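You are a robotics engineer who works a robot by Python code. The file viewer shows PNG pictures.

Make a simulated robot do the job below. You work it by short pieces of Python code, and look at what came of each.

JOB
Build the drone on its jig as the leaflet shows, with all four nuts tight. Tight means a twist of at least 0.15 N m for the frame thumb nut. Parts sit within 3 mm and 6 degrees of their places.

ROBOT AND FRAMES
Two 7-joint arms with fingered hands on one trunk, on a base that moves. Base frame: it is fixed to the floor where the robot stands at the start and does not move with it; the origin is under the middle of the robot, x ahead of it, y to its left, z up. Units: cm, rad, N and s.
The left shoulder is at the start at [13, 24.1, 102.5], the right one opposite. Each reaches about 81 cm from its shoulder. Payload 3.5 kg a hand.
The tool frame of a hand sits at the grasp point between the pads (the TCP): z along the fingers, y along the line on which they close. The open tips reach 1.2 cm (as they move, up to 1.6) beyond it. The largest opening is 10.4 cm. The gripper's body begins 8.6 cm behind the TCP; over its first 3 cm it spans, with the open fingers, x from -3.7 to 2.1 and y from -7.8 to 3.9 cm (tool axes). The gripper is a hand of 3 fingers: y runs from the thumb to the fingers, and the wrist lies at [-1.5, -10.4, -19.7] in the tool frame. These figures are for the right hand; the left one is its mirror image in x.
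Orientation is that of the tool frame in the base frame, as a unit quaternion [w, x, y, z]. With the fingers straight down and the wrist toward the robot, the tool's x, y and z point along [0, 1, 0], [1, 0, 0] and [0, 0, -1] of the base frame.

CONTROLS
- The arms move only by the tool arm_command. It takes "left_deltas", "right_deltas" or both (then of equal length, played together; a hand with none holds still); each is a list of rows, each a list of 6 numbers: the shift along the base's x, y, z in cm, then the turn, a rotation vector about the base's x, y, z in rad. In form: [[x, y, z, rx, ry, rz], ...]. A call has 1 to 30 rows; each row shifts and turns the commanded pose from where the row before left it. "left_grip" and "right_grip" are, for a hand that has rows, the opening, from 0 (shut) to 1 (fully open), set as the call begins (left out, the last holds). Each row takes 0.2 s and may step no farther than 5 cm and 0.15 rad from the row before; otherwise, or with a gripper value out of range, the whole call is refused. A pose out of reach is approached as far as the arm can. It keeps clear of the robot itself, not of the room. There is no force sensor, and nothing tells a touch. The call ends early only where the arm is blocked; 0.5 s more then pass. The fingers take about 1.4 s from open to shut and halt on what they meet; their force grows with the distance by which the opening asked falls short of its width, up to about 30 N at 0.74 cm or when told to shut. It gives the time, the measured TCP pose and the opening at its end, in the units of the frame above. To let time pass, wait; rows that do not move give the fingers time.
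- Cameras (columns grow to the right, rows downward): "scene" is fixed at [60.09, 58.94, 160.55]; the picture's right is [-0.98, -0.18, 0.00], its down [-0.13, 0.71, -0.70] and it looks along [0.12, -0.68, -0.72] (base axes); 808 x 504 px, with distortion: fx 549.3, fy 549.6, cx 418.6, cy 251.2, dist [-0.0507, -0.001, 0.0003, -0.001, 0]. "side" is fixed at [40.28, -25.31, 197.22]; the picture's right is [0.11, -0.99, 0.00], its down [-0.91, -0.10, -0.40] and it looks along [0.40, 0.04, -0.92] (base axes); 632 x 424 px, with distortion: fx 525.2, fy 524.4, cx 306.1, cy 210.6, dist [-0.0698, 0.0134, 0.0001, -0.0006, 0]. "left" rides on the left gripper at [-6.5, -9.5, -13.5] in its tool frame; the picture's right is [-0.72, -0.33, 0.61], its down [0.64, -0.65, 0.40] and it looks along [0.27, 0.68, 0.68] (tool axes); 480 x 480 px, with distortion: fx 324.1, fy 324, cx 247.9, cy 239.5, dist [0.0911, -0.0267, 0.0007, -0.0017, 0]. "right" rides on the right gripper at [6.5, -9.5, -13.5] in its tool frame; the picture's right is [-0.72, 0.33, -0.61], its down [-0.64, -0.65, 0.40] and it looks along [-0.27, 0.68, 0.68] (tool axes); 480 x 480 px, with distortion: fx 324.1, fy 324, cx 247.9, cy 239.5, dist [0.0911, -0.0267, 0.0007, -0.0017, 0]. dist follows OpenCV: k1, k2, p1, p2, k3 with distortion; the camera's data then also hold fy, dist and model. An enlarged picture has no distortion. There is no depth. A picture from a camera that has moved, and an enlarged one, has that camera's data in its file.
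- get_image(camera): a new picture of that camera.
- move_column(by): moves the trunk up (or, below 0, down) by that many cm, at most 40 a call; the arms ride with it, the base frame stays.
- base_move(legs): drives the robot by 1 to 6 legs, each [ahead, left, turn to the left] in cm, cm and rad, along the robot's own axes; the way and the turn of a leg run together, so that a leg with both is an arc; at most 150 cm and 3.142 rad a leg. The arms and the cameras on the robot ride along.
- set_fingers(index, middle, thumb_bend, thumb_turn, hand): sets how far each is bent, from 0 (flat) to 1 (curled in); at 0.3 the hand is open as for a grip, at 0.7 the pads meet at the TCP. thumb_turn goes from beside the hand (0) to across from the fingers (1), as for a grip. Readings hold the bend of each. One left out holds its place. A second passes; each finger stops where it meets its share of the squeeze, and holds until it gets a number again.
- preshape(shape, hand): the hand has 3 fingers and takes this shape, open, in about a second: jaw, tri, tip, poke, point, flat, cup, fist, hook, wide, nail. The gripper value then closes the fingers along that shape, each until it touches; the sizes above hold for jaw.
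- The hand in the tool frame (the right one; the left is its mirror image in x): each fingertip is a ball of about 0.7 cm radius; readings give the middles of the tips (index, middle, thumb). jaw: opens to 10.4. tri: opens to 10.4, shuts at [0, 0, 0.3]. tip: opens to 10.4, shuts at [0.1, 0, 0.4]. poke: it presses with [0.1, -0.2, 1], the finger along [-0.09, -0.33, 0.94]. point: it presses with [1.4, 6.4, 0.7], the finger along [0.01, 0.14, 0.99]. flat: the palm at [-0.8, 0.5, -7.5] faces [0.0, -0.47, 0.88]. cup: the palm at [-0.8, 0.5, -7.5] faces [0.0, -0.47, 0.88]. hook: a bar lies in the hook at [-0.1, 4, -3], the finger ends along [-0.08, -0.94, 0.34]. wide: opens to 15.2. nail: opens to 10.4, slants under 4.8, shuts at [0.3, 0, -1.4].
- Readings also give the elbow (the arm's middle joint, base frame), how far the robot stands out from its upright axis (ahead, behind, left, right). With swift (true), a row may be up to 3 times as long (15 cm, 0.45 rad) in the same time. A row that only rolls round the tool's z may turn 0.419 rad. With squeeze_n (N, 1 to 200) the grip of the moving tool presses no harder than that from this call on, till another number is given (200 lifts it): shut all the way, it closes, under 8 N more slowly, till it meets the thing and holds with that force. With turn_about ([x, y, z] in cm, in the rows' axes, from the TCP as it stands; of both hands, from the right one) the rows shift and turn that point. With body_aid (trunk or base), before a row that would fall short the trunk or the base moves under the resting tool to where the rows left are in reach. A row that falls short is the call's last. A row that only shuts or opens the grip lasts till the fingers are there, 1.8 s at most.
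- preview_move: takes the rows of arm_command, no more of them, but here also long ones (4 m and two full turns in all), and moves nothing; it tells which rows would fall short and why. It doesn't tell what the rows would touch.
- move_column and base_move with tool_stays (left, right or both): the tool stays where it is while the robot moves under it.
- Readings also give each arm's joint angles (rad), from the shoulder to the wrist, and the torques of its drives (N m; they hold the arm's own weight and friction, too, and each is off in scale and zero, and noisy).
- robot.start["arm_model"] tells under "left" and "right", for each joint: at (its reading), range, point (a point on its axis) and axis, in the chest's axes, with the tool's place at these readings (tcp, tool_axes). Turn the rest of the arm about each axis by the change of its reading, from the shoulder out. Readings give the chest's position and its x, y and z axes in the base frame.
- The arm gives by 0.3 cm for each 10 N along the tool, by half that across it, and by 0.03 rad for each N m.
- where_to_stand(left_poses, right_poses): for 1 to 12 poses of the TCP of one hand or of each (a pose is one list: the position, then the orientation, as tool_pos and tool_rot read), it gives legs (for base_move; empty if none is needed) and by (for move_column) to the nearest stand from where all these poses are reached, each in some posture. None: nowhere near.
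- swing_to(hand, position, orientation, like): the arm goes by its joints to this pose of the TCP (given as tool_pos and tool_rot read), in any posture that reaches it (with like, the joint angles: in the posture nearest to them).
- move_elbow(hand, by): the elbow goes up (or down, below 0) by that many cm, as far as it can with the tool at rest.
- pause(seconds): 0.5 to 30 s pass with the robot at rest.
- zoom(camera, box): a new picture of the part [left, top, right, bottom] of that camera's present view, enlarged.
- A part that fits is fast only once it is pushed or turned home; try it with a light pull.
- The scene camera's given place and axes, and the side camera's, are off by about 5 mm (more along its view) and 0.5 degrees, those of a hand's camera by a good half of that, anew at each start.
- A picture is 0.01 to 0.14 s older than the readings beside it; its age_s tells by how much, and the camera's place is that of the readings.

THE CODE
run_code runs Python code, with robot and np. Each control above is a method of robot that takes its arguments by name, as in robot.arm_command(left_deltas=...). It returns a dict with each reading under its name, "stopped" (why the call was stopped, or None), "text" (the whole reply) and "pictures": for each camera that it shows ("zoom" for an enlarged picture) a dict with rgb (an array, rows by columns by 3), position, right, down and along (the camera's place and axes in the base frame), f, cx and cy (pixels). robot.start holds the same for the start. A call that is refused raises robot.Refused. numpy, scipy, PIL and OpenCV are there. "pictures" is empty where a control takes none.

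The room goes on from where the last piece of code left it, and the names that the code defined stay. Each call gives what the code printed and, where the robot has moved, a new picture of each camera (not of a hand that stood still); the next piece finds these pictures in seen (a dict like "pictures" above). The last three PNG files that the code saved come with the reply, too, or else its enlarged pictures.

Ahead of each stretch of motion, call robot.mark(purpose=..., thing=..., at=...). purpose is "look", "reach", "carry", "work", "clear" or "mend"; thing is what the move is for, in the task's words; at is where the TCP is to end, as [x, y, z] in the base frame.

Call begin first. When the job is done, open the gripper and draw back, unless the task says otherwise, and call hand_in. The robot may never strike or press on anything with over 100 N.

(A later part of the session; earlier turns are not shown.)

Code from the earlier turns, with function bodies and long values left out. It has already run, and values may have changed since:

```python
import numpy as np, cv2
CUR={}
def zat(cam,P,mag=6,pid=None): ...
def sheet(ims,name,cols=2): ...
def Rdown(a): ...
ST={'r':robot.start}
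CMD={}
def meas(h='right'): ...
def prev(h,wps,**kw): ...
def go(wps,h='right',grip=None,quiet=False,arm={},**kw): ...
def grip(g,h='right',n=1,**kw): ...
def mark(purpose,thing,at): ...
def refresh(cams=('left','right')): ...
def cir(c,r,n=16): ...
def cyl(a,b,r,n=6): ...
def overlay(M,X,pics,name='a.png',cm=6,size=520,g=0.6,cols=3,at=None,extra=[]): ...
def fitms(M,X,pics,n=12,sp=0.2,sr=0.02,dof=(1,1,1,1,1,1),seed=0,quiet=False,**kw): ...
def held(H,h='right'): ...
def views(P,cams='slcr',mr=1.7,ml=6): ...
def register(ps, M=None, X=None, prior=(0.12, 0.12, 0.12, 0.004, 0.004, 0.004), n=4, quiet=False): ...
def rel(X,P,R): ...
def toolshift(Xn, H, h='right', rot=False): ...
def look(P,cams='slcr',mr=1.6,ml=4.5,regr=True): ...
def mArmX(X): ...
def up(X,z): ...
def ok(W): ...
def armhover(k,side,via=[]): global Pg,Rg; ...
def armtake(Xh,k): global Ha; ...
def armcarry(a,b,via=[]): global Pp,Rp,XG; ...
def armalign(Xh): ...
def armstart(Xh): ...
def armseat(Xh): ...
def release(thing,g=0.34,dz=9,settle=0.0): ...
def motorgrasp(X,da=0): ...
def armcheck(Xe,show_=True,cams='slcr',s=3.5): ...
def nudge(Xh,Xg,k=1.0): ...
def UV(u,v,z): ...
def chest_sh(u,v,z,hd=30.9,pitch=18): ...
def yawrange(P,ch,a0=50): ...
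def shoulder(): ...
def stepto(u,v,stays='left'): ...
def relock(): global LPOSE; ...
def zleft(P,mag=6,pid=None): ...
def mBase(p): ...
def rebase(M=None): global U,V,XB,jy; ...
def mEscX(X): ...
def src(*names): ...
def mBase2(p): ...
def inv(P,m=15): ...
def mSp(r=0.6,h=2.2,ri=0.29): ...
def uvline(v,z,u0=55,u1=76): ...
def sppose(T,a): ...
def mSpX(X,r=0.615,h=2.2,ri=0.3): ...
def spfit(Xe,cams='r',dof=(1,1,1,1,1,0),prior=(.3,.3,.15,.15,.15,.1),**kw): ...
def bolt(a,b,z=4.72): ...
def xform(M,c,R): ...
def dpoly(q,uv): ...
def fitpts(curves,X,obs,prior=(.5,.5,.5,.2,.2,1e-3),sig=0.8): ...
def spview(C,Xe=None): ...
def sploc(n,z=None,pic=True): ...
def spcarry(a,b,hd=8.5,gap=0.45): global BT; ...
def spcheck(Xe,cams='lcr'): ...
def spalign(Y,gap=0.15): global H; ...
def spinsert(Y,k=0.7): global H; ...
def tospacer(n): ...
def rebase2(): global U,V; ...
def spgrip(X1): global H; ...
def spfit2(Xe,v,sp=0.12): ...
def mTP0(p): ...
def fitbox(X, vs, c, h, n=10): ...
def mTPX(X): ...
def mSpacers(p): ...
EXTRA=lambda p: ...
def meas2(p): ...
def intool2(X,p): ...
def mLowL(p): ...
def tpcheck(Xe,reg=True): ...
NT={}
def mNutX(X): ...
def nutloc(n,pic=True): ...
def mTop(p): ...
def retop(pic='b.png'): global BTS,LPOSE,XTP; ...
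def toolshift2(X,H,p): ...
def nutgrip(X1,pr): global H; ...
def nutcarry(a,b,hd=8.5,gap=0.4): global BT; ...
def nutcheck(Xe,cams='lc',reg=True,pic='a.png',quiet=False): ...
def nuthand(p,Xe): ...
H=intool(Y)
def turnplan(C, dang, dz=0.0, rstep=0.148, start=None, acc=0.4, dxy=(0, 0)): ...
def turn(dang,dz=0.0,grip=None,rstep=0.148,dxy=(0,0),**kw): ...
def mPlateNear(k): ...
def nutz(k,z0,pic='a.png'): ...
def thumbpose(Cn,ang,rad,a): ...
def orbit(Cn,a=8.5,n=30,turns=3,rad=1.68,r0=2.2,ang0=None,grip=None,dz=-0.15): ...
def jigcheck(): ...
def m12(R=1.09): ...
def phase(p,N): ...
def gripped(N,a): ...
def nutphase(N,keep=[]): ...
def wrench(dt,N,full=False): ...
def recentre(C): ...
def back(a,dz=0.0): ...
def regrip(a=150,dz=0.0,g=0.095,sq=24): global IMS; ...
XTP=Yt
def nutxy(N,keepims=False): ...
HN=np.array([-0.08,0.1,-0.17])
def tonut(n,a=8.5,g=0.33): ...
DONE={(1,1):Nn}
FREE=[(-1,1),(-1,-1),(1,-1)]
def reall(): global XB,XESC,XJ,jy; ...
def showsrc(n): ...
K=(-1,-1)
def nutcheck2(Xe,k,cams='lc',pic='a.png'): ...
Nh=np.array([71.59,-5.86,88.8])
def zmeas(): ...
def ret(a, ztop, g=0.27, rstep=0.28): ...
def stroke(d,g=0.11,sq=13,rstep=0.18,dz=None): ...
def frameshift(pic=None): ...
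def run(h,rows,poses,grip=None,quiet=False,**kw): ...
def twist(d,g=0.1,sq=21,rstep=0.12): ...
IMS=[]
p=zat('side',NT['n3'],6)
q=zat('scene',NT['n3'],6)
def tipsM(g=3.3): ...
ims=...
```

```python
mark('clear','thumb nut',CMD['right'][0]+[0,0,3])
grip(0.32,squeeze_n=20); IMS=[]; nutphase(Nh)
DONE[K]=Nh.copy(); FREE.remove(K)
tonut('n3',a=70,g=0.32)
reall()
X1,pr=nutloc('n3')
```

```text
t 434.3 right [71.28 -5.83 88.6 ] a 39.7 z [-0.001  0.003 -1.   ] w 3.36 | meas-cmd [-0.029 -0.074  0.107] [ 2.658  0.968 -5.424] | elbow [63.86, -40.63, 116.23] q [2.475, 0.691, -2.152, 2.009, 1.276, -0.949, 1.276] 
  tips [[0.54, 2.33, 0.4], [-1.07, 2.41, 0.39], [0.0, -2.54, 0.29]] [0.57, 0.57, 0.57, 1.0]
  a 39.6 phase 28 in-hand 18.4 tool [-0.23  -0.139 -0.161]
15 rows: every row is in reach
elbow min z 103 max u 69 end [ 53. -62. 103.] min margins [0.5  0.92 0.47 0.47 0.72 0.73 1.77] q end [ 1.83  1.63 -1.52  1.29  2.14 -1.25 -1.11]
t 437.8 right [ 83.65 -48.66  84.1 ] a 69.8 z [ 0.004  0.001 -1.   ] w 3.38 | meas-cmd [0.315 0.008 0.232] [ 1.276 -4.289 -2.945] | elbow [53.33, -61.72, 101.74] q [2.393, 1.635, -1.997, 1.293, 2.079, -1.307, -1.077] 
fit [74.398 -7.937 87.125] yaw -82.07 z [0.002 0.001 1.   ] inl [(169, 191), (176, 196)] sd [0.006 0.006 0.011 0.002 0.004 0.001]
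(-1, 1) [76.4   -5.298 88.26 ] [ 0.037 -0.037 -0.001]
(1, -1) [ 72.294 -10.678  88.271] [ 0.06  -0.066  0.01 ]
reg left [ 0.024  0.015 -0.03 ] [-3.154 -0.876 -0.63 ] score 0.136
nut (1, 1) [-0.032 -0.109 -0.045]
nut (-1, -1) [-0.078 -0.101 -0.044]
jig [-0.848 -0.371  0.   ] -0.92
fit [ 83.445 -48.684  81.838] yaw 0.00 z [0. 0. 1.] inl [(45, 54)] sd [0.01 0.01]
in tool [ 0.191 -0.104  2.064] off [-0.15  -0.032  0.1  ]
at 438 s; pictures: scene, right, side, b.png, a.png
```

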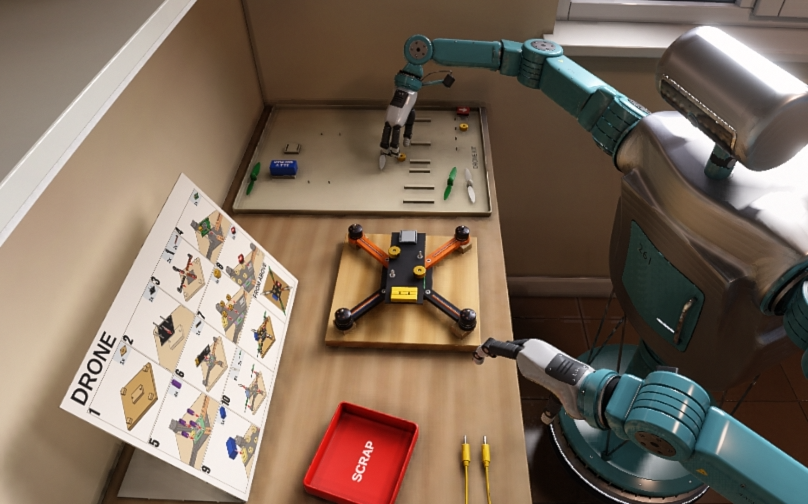

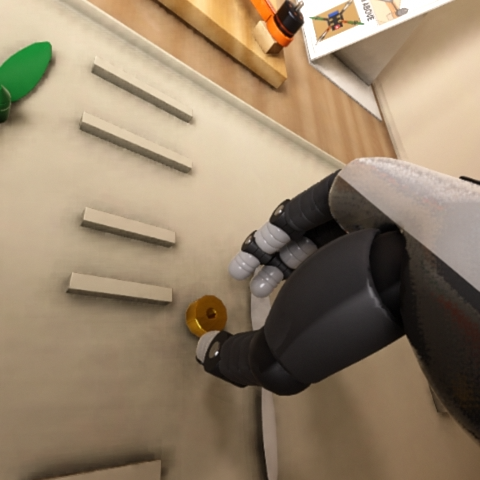

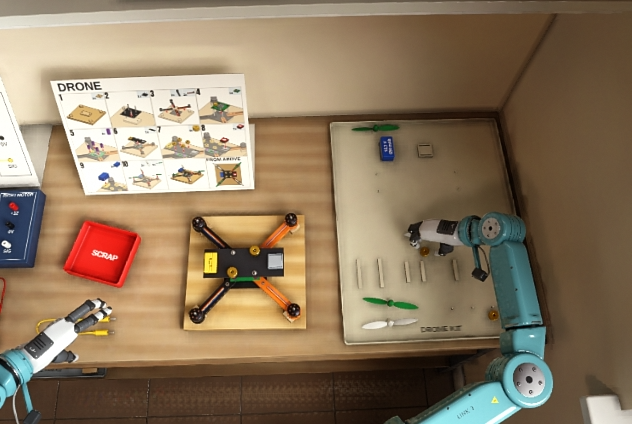

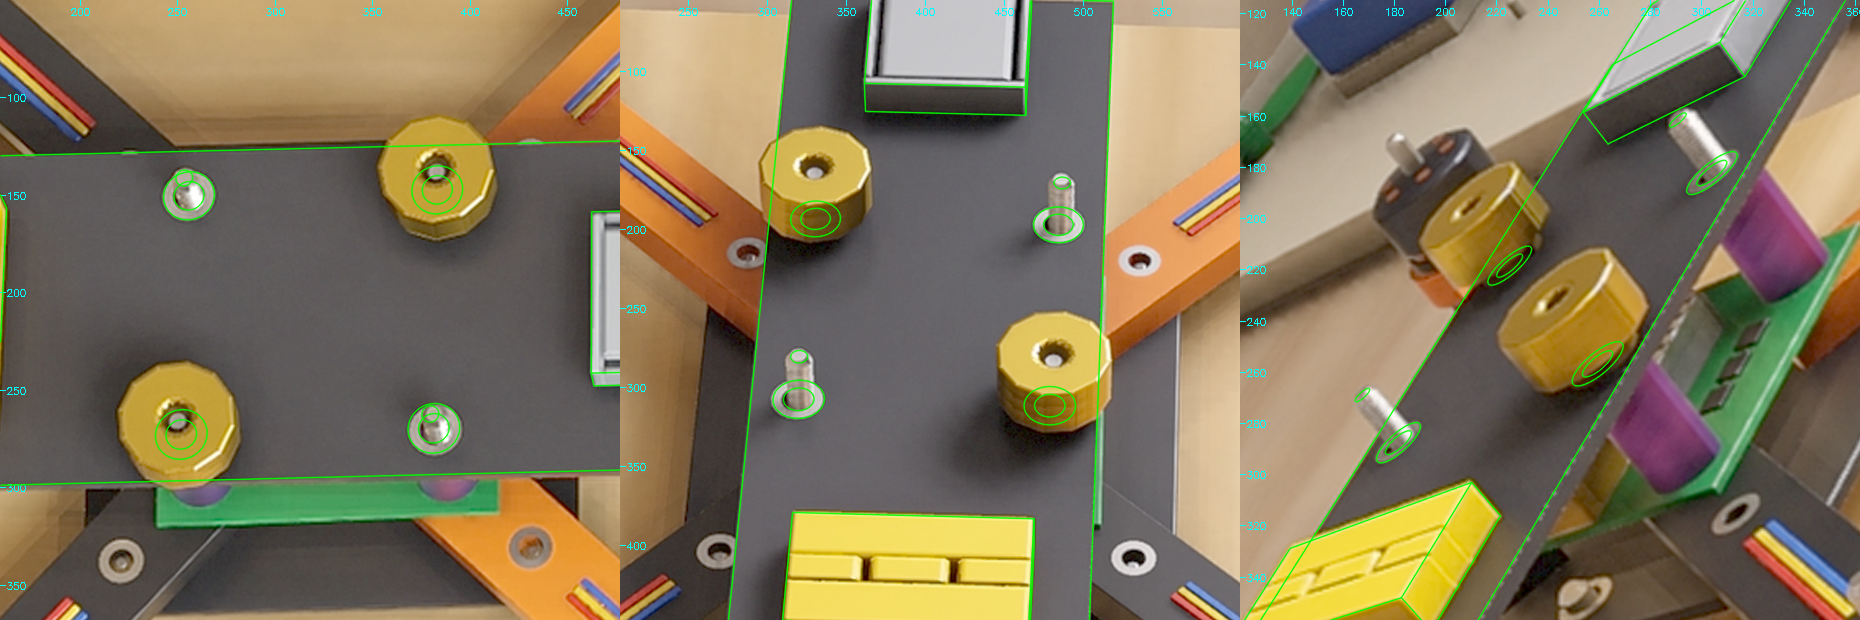

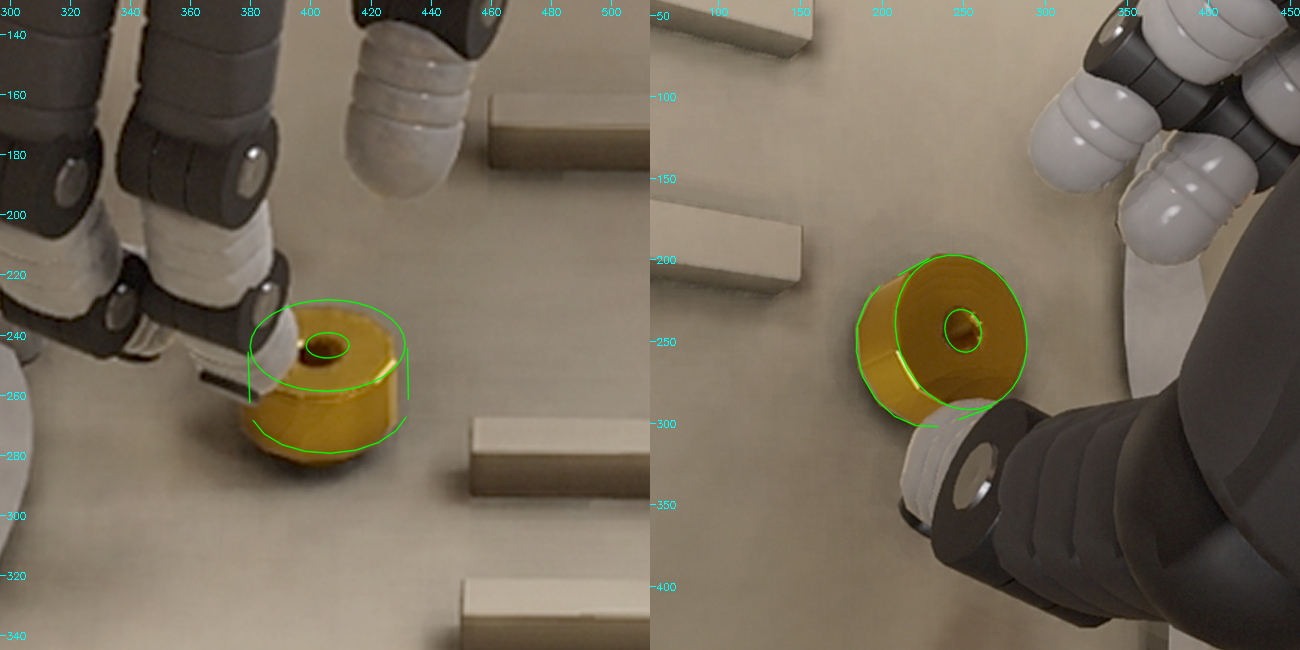

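```python
def resync():
    refresh(('right',)); p=0.5*(meas()[0]+meas2(CUR['right'])[0]); print('resync',p-CMD['right'][0]); CMD['right']=(p,CMD['right'][1])
resync()
print(toolshift2(X1,HN,pr)[0])
okk=nutgrip(X1,pr); print(okk)
```

```text
resync [0.314 0.009 0.134]
[ 83.336 -48.751  81.766]
t 438.8 right [ 83.07 -48.97  81.61] a 69.8 z [ 0.004  0.001 -1.   ] w 3.38 | meas-cmd [-0.266 -0.219 -0.156] [ 1.276 -4.289 -2.945] | elbow [53.06, -61.96, 101.24] q [2.351, 1.655, -2.028, 1.309, 2.105, -1.246, -1.117] 
t 440.1 right [ 83.12 -48.94  81.64] a 69.8 z [ 0.004  0.001 -1.   ] w 1.87 | meas-cmd [-0.216 -0.189 -0.126] [ 1.276 -4.289 -2.945] | elbow [53.05, -61.91, 101.58] q [2.351, 1.653, -2.028, 1.307, 2.105, -1.246, -1.117] 
  tips [[0.61, 1.67, 0.26], [-1.11, 1.38, 0.32], [-0.03, -1.5, 0.23]] [0.64, 0.65, 0.63, 1.0]
fit [ 83.415 -48.819  81.838] yaw 0.00 z [0. 0. 1.] inl [(40, 46)] sd [0.01  0.012]
in tool [-0.064  0.061 -0.288]
True
at 440 s; pictures: scene, right, side, b.png
```

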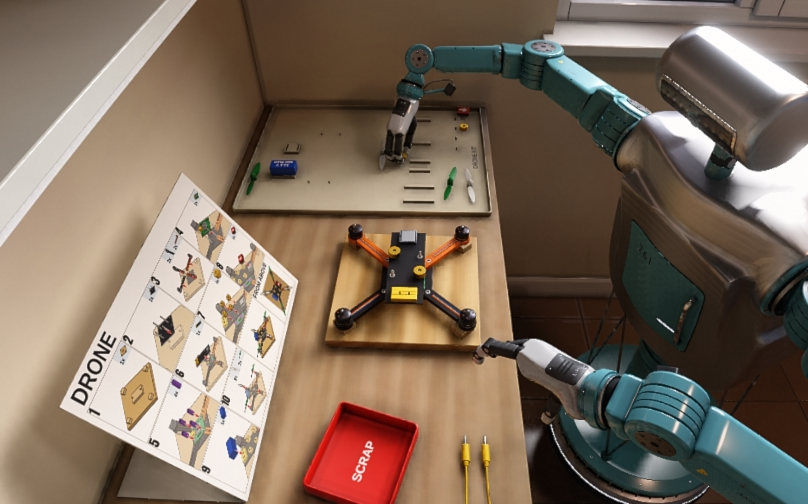

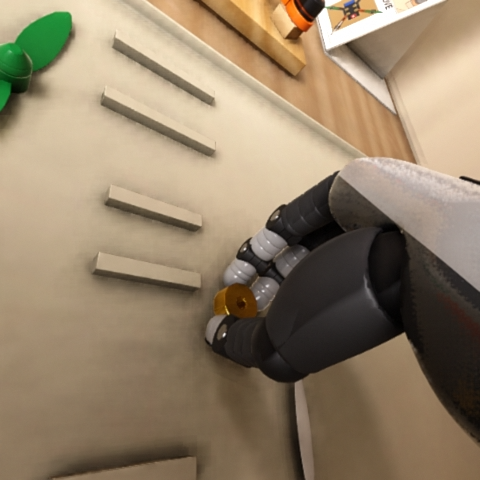

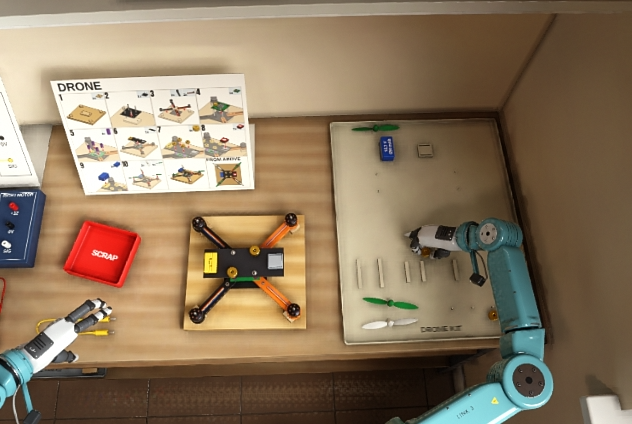

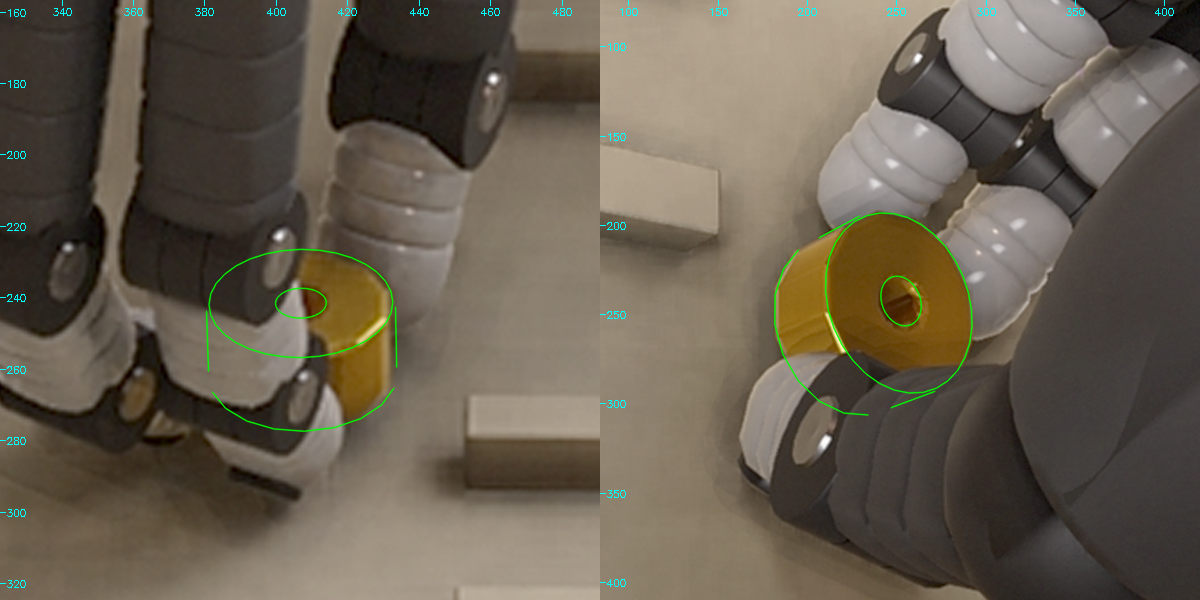

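```python
K=(1,-1)
CMD['right']=(CMD['right'][0]-[0.12,0.08,0.12],CMD['right'][1])
H=(np.array([-0.15,0.05,-0.15]),H[1])
nutcarry(*K,hd=35,gap=0.4)
Y,v,e=nutcheck2(up(held(H),-0.1),K)
```

```text
14 rows: every row is in reach
elbow min z 102 max u 70 end [ 66. -45. 103.] min margins [0.66 0.88 0.62 0.36 0.77 0.5  1.91] q end [ 1.86  0.91 -1.29  2.11  1.12 -1.51  1.08]
t 443.3 right [ 71.85 -10.21  89.83] a 34.7 z [ 0.003  0.001 -1.   ] w 1.65 | meas-cmd [-0.167  0.324 -0.191] [ 0.85  -2.697 -4.927] | elbow [64.55, -45.5, 111.66] q [2.409, 0.894, -1.925, 2.114, 1.265, -1.192, 1.23] 
reg left [ 0.193 -0.143 -0.125] [-1.044  2.69  -3.996] score 0.116
fit [ 72.262 -10.316  90.082] yaw -35.08 z [0.059 0.026 0.998] inl [(57, 58), (52, 56)] sd [0.012 0.015 0.009 0.011 0.011]
fit [ 72.329 -10.63   88.271] yaw 0.00 z [0. 0. 1.] inl [(23, 23), (36, 40)] sd [0.011 0.015]
bolt seen - BTS [0.034 0.048 0.   ]
bottom-bolt [-0.149  0.279  0.414] gap to plate 1.56 axis [0.059 0.026] tool [-0.029  0.288 -0.093]
at 443 s; pictures: scene, right, side, a.png
```

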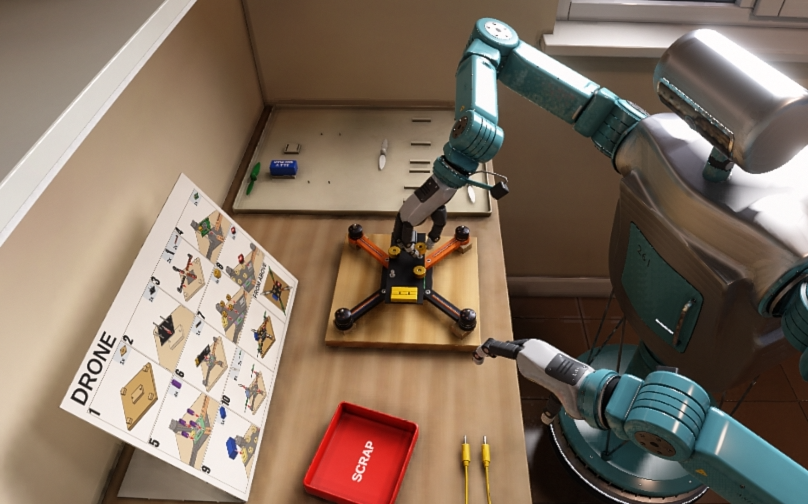

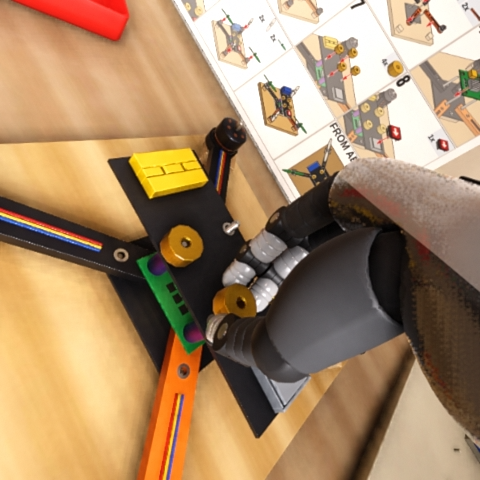

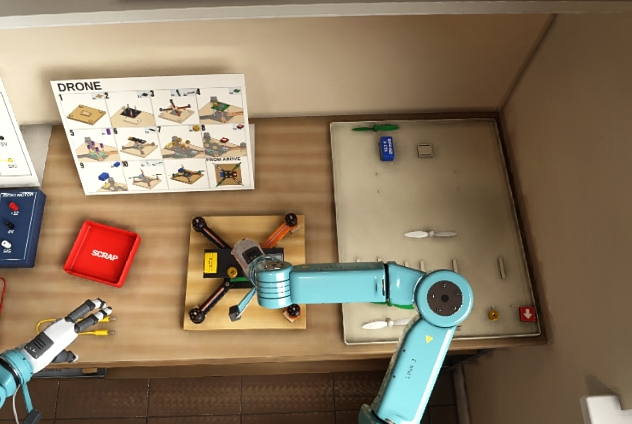

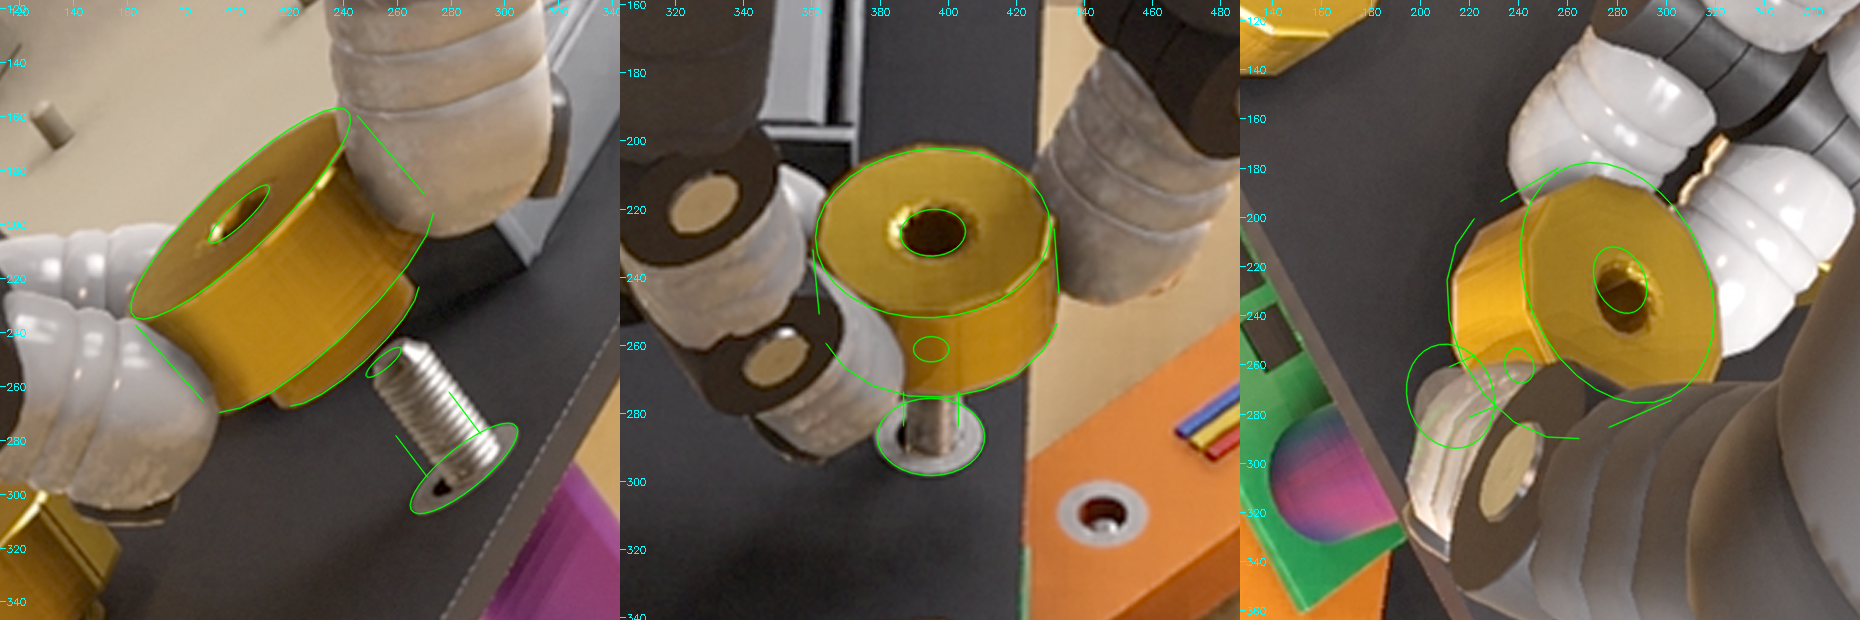

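```python
Mb=[cyl((0,0,-0.95),(0,0,-0.2),0.25,12)]
Mb2=lambda p: Mb if p['cam']=='left' else [cyl((0,0,-1.05),(0,0,-0.65),0.25,12)]
Bx=fitms(Mb2,(BTS[K],np.eye(3)),[v['l'],v['c']],dof=(1,1,0,0,0,0),n=12,sp=0.08,rng=(0.1,0.06,0.04),prior=(.2,.2,.2,1,1,1))
print(Bx[0]-BTS[K], Y[0]-1.4*Y[1][:,2]-Bx[0])
overlay(Mb+[cir((0,0,0),0.16)],Bx,[v['l'],v['c']],cm=1.5,size=600);
```

```text
fit [ 72.311 -10.725  88.271] yaw 0.00 z [0. 0. 1.] inl [(24, 24), (16, 20)] sd [0.016 0.019]
[ 0.017 -0.046  0.   ] [-0.131  0.373  0.414]
at 443 s; pictures: a.png
```

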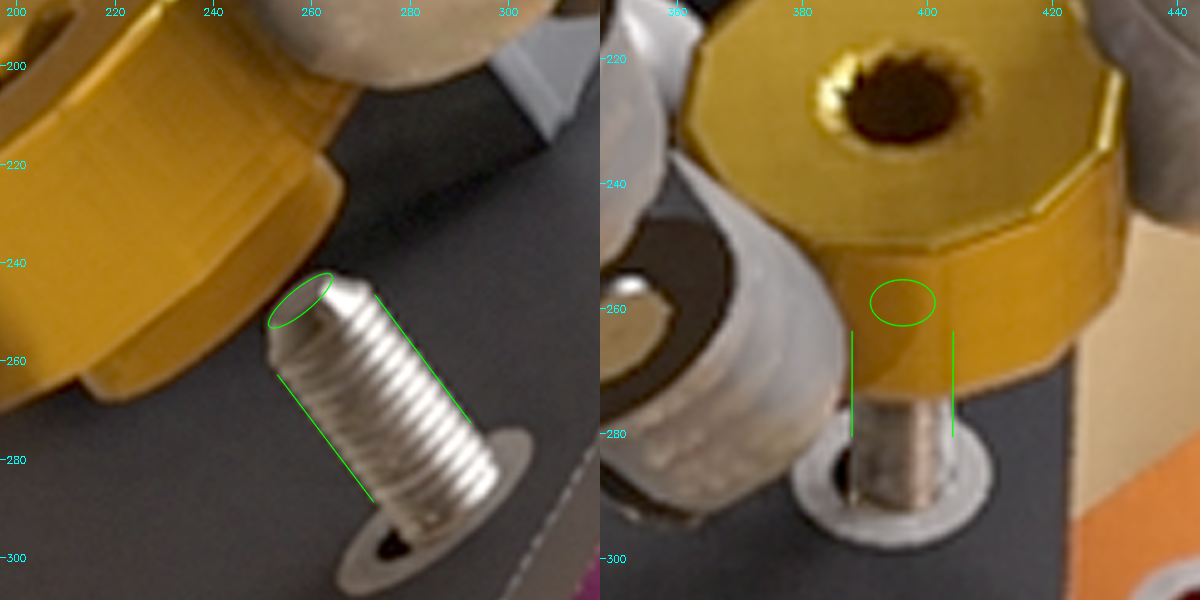

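```python
BTS[K]=Bx[0]; BT=BTS[K]
def nutcheck3(Xe,k,cams='lc',pic='a.png'):
    refresh(); C=Xe[0]-[0,0,1]; v=dict(zip('lcr',views(C,'lcr',mr=2.5,ml=6)))
    lb=zleft(XTP[0]+[0,0,0.5],4); register([v['l'],lb],mPlateNear(None),XTP,prior=(.1,.1,.1,.002,.002,.002),n=8,quiet=True)
    Y=fitms(mNutX(Xe),Xe,[v[c] for c in cams],dof=(1,1,1,1,1,0),n=20,sp=0.1,sr=0.03,prior=(.3,.3,.3,.1,.1,.1),rng=(0.15,0.1,0.06,0.04))
    Mb2=lambda p: [cyl((0,0,-0.95),(0,0,-0.2),0.25,12)] if p['cam']=='left' else [cyl((0,0,-1.05),(0,0,-0.75),0.25,12)]
    Bx=fitms(Mb2,(BTS[k],np.eye(3)),[v[c] for c in cams],dof=(1,1,0,0,0,0),n=12,sp=0.06,rng=(0.1,0.06,0.04),prior=(.1,.1,.1,1,1,1))
    B=Y[0]-1.4*Y[1][:,2]; print('bolt seen - BTS',Bx[0]-BTS[k]); print('bottom-bolt',B-Bx[0],'gap to plate %.2f'%(B[2]-XTP[0][2]),'axis',Y[1][:2,2],'tool',intool2(Y,v['r'])[0])
    if pic: overlay(mNutX(Y),Y,list(v.values()),name=pic,cm=2.4,size=620,at=Y[0]-[0,0,1.2],extra=[([cyl((0,0,-0.95),(0,0,-0.2),0.25,12),cir((0,0,0),0.16)],Bx)])
    return Y,v,B-Bx[0]
P,Rc=CMD['right']; d=np.array([0.11,-0.37,-0.27])
go([(P+d,None)],step=1)
Y,v,e=nutcheck3((Y[0]+d,Y[1]),K)
```

```text
t 443.9 right [ 71.82 -10.8   89.81] a 34.7 z [ 0.003  0.001 -1.   ] w 1.66 | meas-cmd [-0.307  0.104  0.059] [ 0.85  -2.697 -4.927] | elbow [64.55, -45.77, 111.67] q [2.405, 0.911, -1.929, 2.126, 1.257, -1.189, 1.225] 
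fit [ 72.301 -10.721  89.825] yaw -35.04 z [0.047 0.016 0.999] inl [(60, 62), (50, 56)] sd [0.012 0.015 0.009 0.01  0.011]
fit [ 72.311 -10.737  88.271] yaw 0.00 z [0. 0. 1.] inl [(24, 24), (17, 24)] sd [0.015 0.018]
bolt seen - BTS [-0.    -0.013  0.   ]
bottom-bolt [-0.076 -0.006  0.156] gap to plate 1.30 axis [0.047 0.016] tool [-0.101  0.116 -0.186]
at 444 s; pictures: scene, right, side, a.png
```

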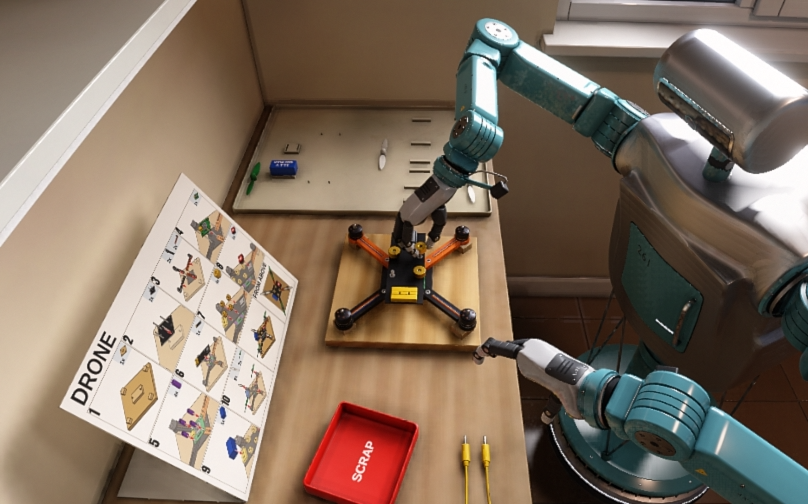

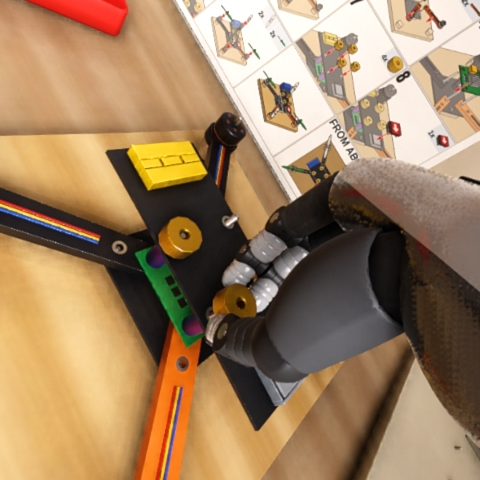

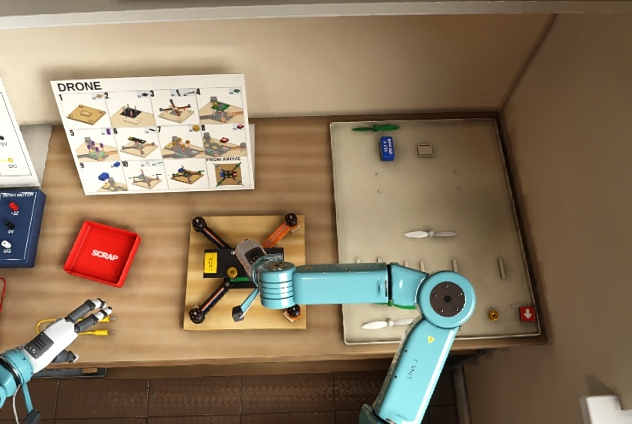

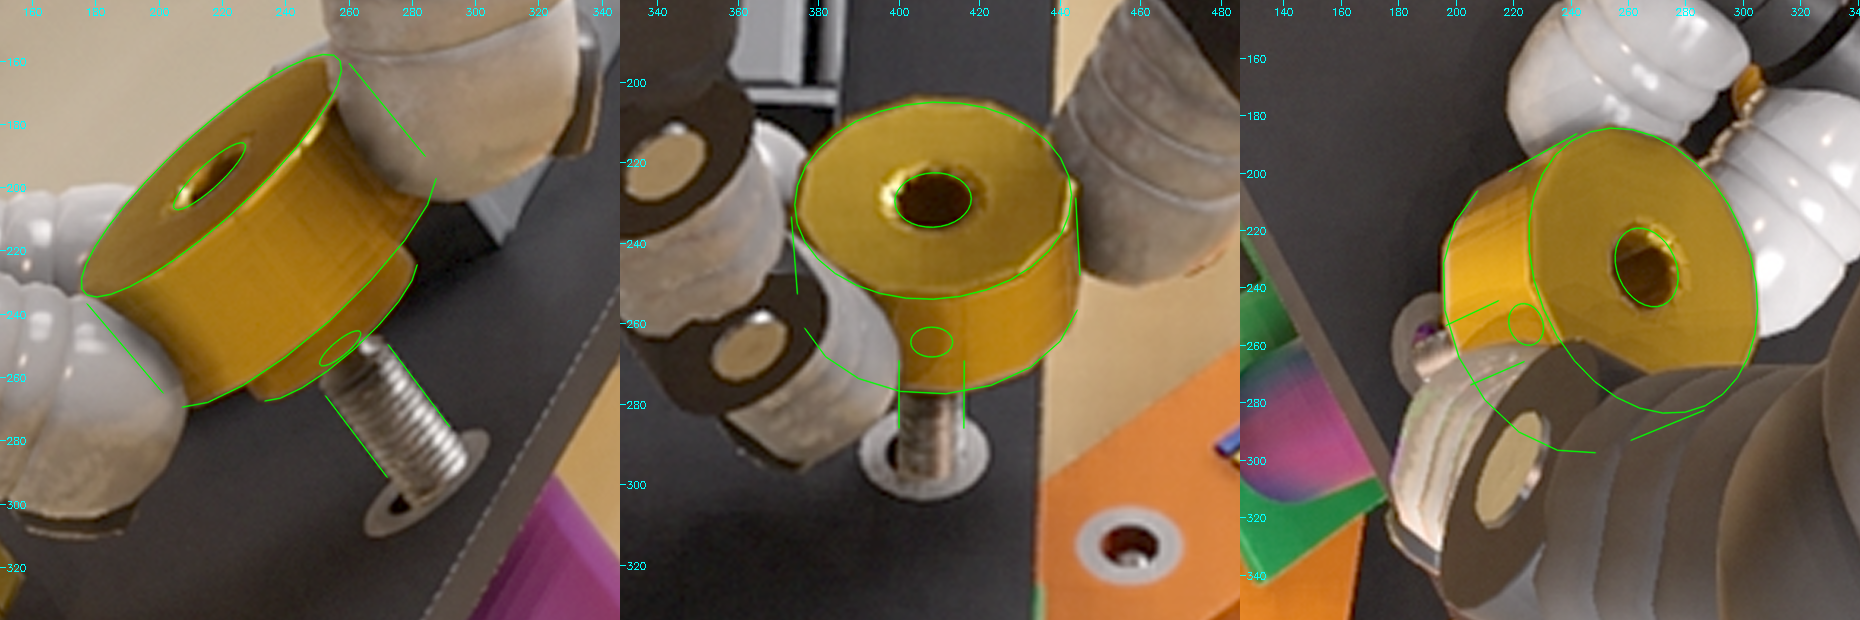

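```python
P,Rc=CMD['right']; d=np.array([0.04,0.0,0])
rows=[[*map(float,d[:2]),-0.1,0,0,0],[0,0,-0.25,0,0,0],[0,0,-0.35,0,0,0],[0,0,-0.28,0,0,0]]
poses=[(P,Rc)]
for r_ in rows: poses.append((poses[-1][0]+r_[:3],Rc))
run('right',rows,poses)
Y,v=nutcheck((Y[0]+d+[0,0,-0.98],np.eye(3)),reg=False); z=nutz(K,Y[0][2],pic=None)
W=[(CMD['right'][0],Rdown(a)) for a in (-30,-95)]; prev('right',W)
W=[(CMD['right'][0],Rdown(a)) for a in (100,152)]; prev('right',W); print(zmeas(),ST['r']['right_fingertips'])
```

```text
t 445.2 right [ 71.9  -10.85  88.72] a 34.7 z [ 0.003  0.001 -1.   ] w 1.63 | meas-cmd [-0.267  0.054 -0.051] [ 0.85  -2.697 -4.927] | elbow [64.34, -45.87, 110.94] q [2.386, 0.916, -1.937, 2.136, 1.227, -1.18, 1.239] 
fit [ 72.285 -10.786  89.111] yaw -0.01 z [-0.022 -0.029  0.999] inl [(55, 59), (50, 55)] sd [0.013 0.016 0.01  0.012 0.011]
bottom-bolt [ 0.004 -0.021 -0.559] gap to plate 0.59 axis [-0.022 -0.029] tool [-0.087  0.14  -0.279]
gap 0.568
20 rows: every row is in reach
18 rows: every row is in reach
88.77533884785777 [[0.56, 1.33, 0.34], [-1.15, 1.07, 0.37], [0.17, -1.31, 0.2]]
at 445 s; pictures: scene, right, side, a.png
```

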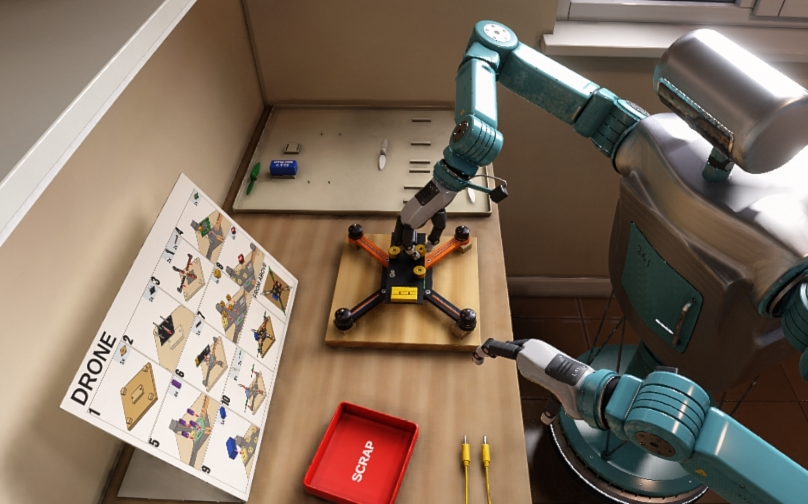

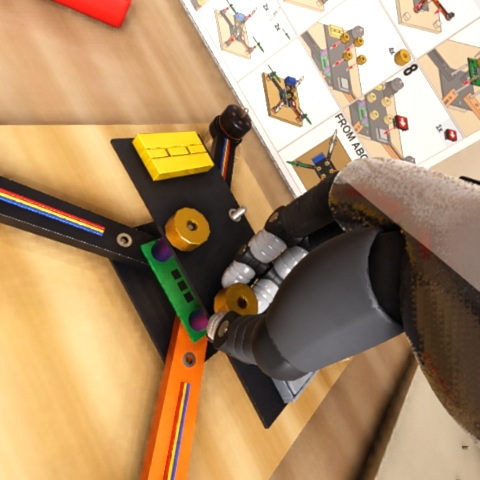

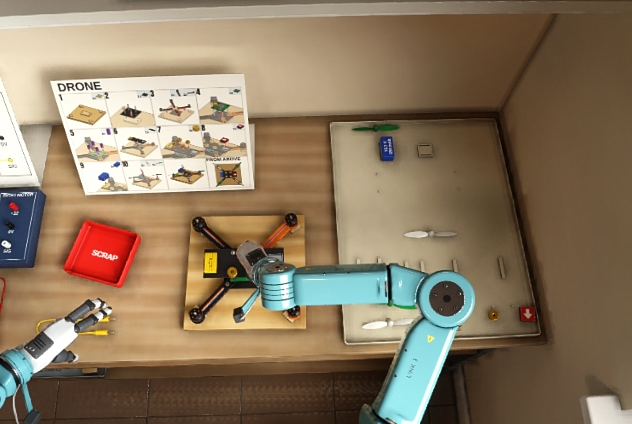

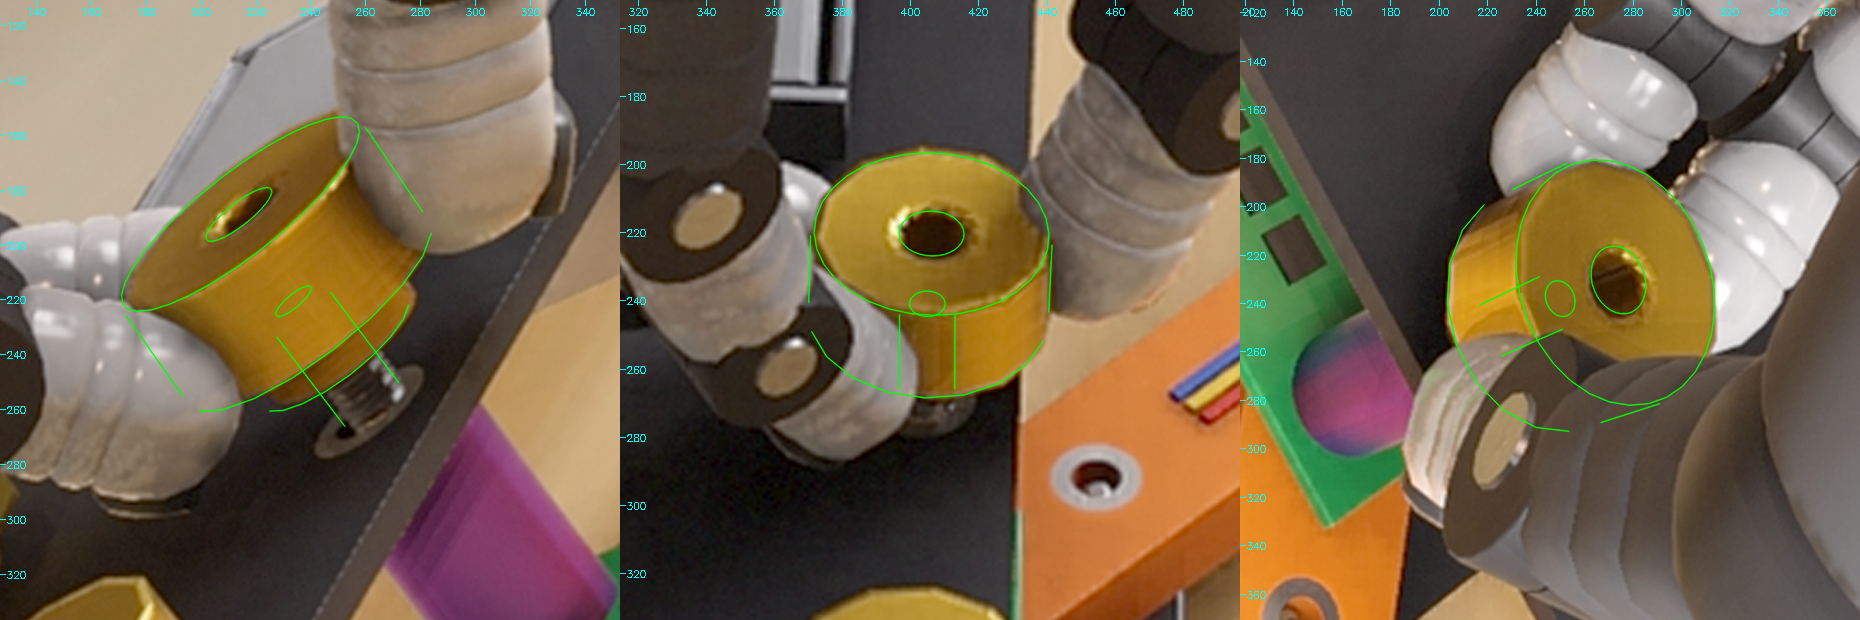

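```python
HC=np.array([-0.12,0.06,0]); Nh=np.r_[BT[:2],88.9]; IMS=[]
P,Rc=CMD['right']; CC=P+Rc@HC; print('CC',CC,'vs true',BT)
CC=np.array([72.24,-10.84,0])
mark('work','thumb nut',CMD['right'][0]-[0,0,0.2])
turn(-125,dz=-0.15,dxy=recentre(CC)); TOT=0
z=nutz(K,88.9); Nh[2]=z; nutphase(Nh); sheet(IMS,'b.png'); print(ST['r']['right_fingertips'],zmeas())
```

```text
CC [ 72.285 -10.968  88.771] vs true [ 72.311 -10.725  88.271]
t 448.9 right [ 71.99 -10.61  88.67] a -90.5 z [ 0.004  0.002 -1.   ] w 1.62 | meas-cmd [-0.37   0.17   0.049] [ 2. -4. -8.] | elbow [62.99, -26.16, 115.36] q [2.382, 0.227, -2.206, 1.311, 2.072, -1.899, 2.943] 
gap 0.259
  a -90.7 phase 14 in-hand 14.7 tool [-0.122 -0.004 -0.168]
[[0.56, 1.33, 0.34], [-1.15, 1.07, 0.37], [-0.01, -1.42, 0.17]] 88.64314007475636
at 449 s; pictures: scene, right, side, a.png, b.png
```

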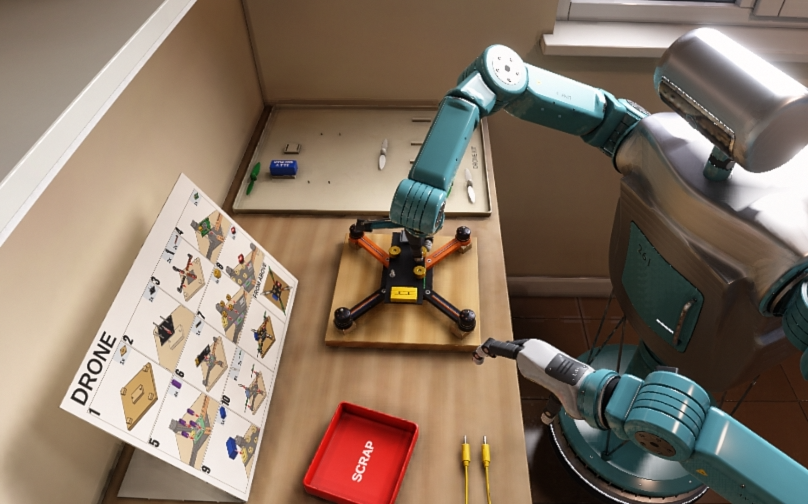

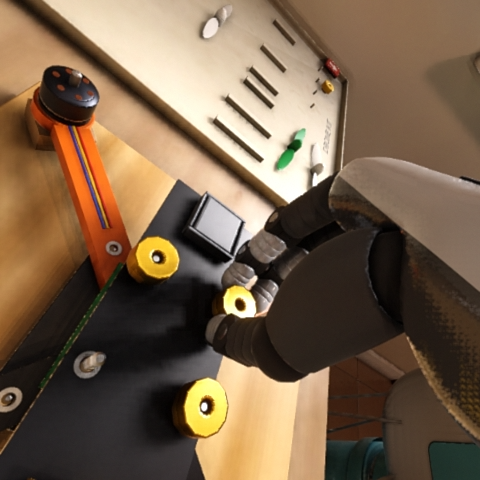

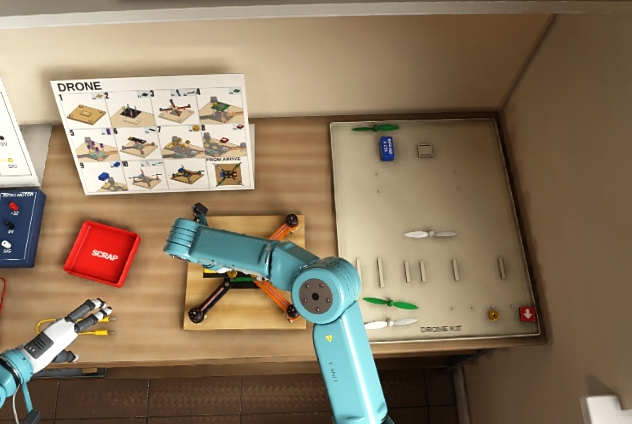

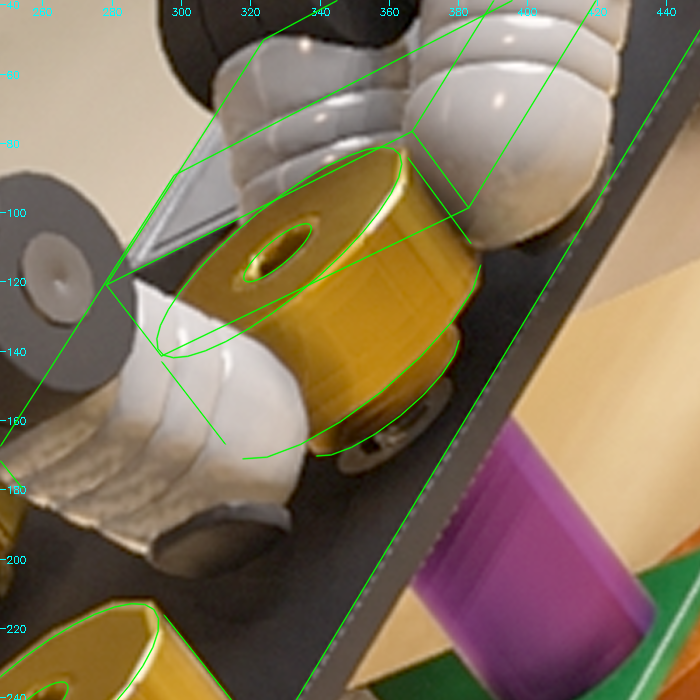

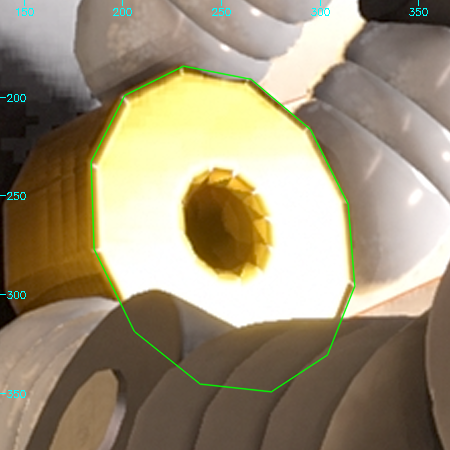

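```python
frameshift()
HC=np.array([-0.08,0.05,0])
ret(150,88.72,g=0.26)
IMS=[]; nutphase(Nh); sheet(IMS,'b.png'); print(zmeas(),CMD['right'][0],ST['r']['right_fingertips']); z=nutz(K,Nh[2]); frameshift();
```

```text
top shift [-0.041 -0.01   0.   ] -0.8
left cam shift [-0.036 -0.009  0.   ] -0.74
t 453.8 right [ 71.99 -10.91  88.99] a 149.9 z [-0.003  0.005 -1.   ] w 2.82 | meas-cmd [-0.253  0.024  0.142] [ 5.199  3.002 -1.708] | elbow [66.92, -38.57, 107.27] q [2.101, 0.698, -1.738, 1.283, 2.388, -1.548, -1.504] 
  a 149.7 phase 15 in-hand 15.3 tool [-0.127 -0.078  0.021]
88.89799985881788 [ 72.243 -10.934  88.848] [[0.62, 2.1, 0.41], [-1.11, 2.0, 0.37], [-0.05, -2.11, 0.24]]
gap 0.351
top shift [-0.042 -0.     0.   ] -0.8
left cam shift [ 0.002 -0.031  0.   ] -0.69
at 454 s; pictures: scene, right, side, b.png, a.png
```

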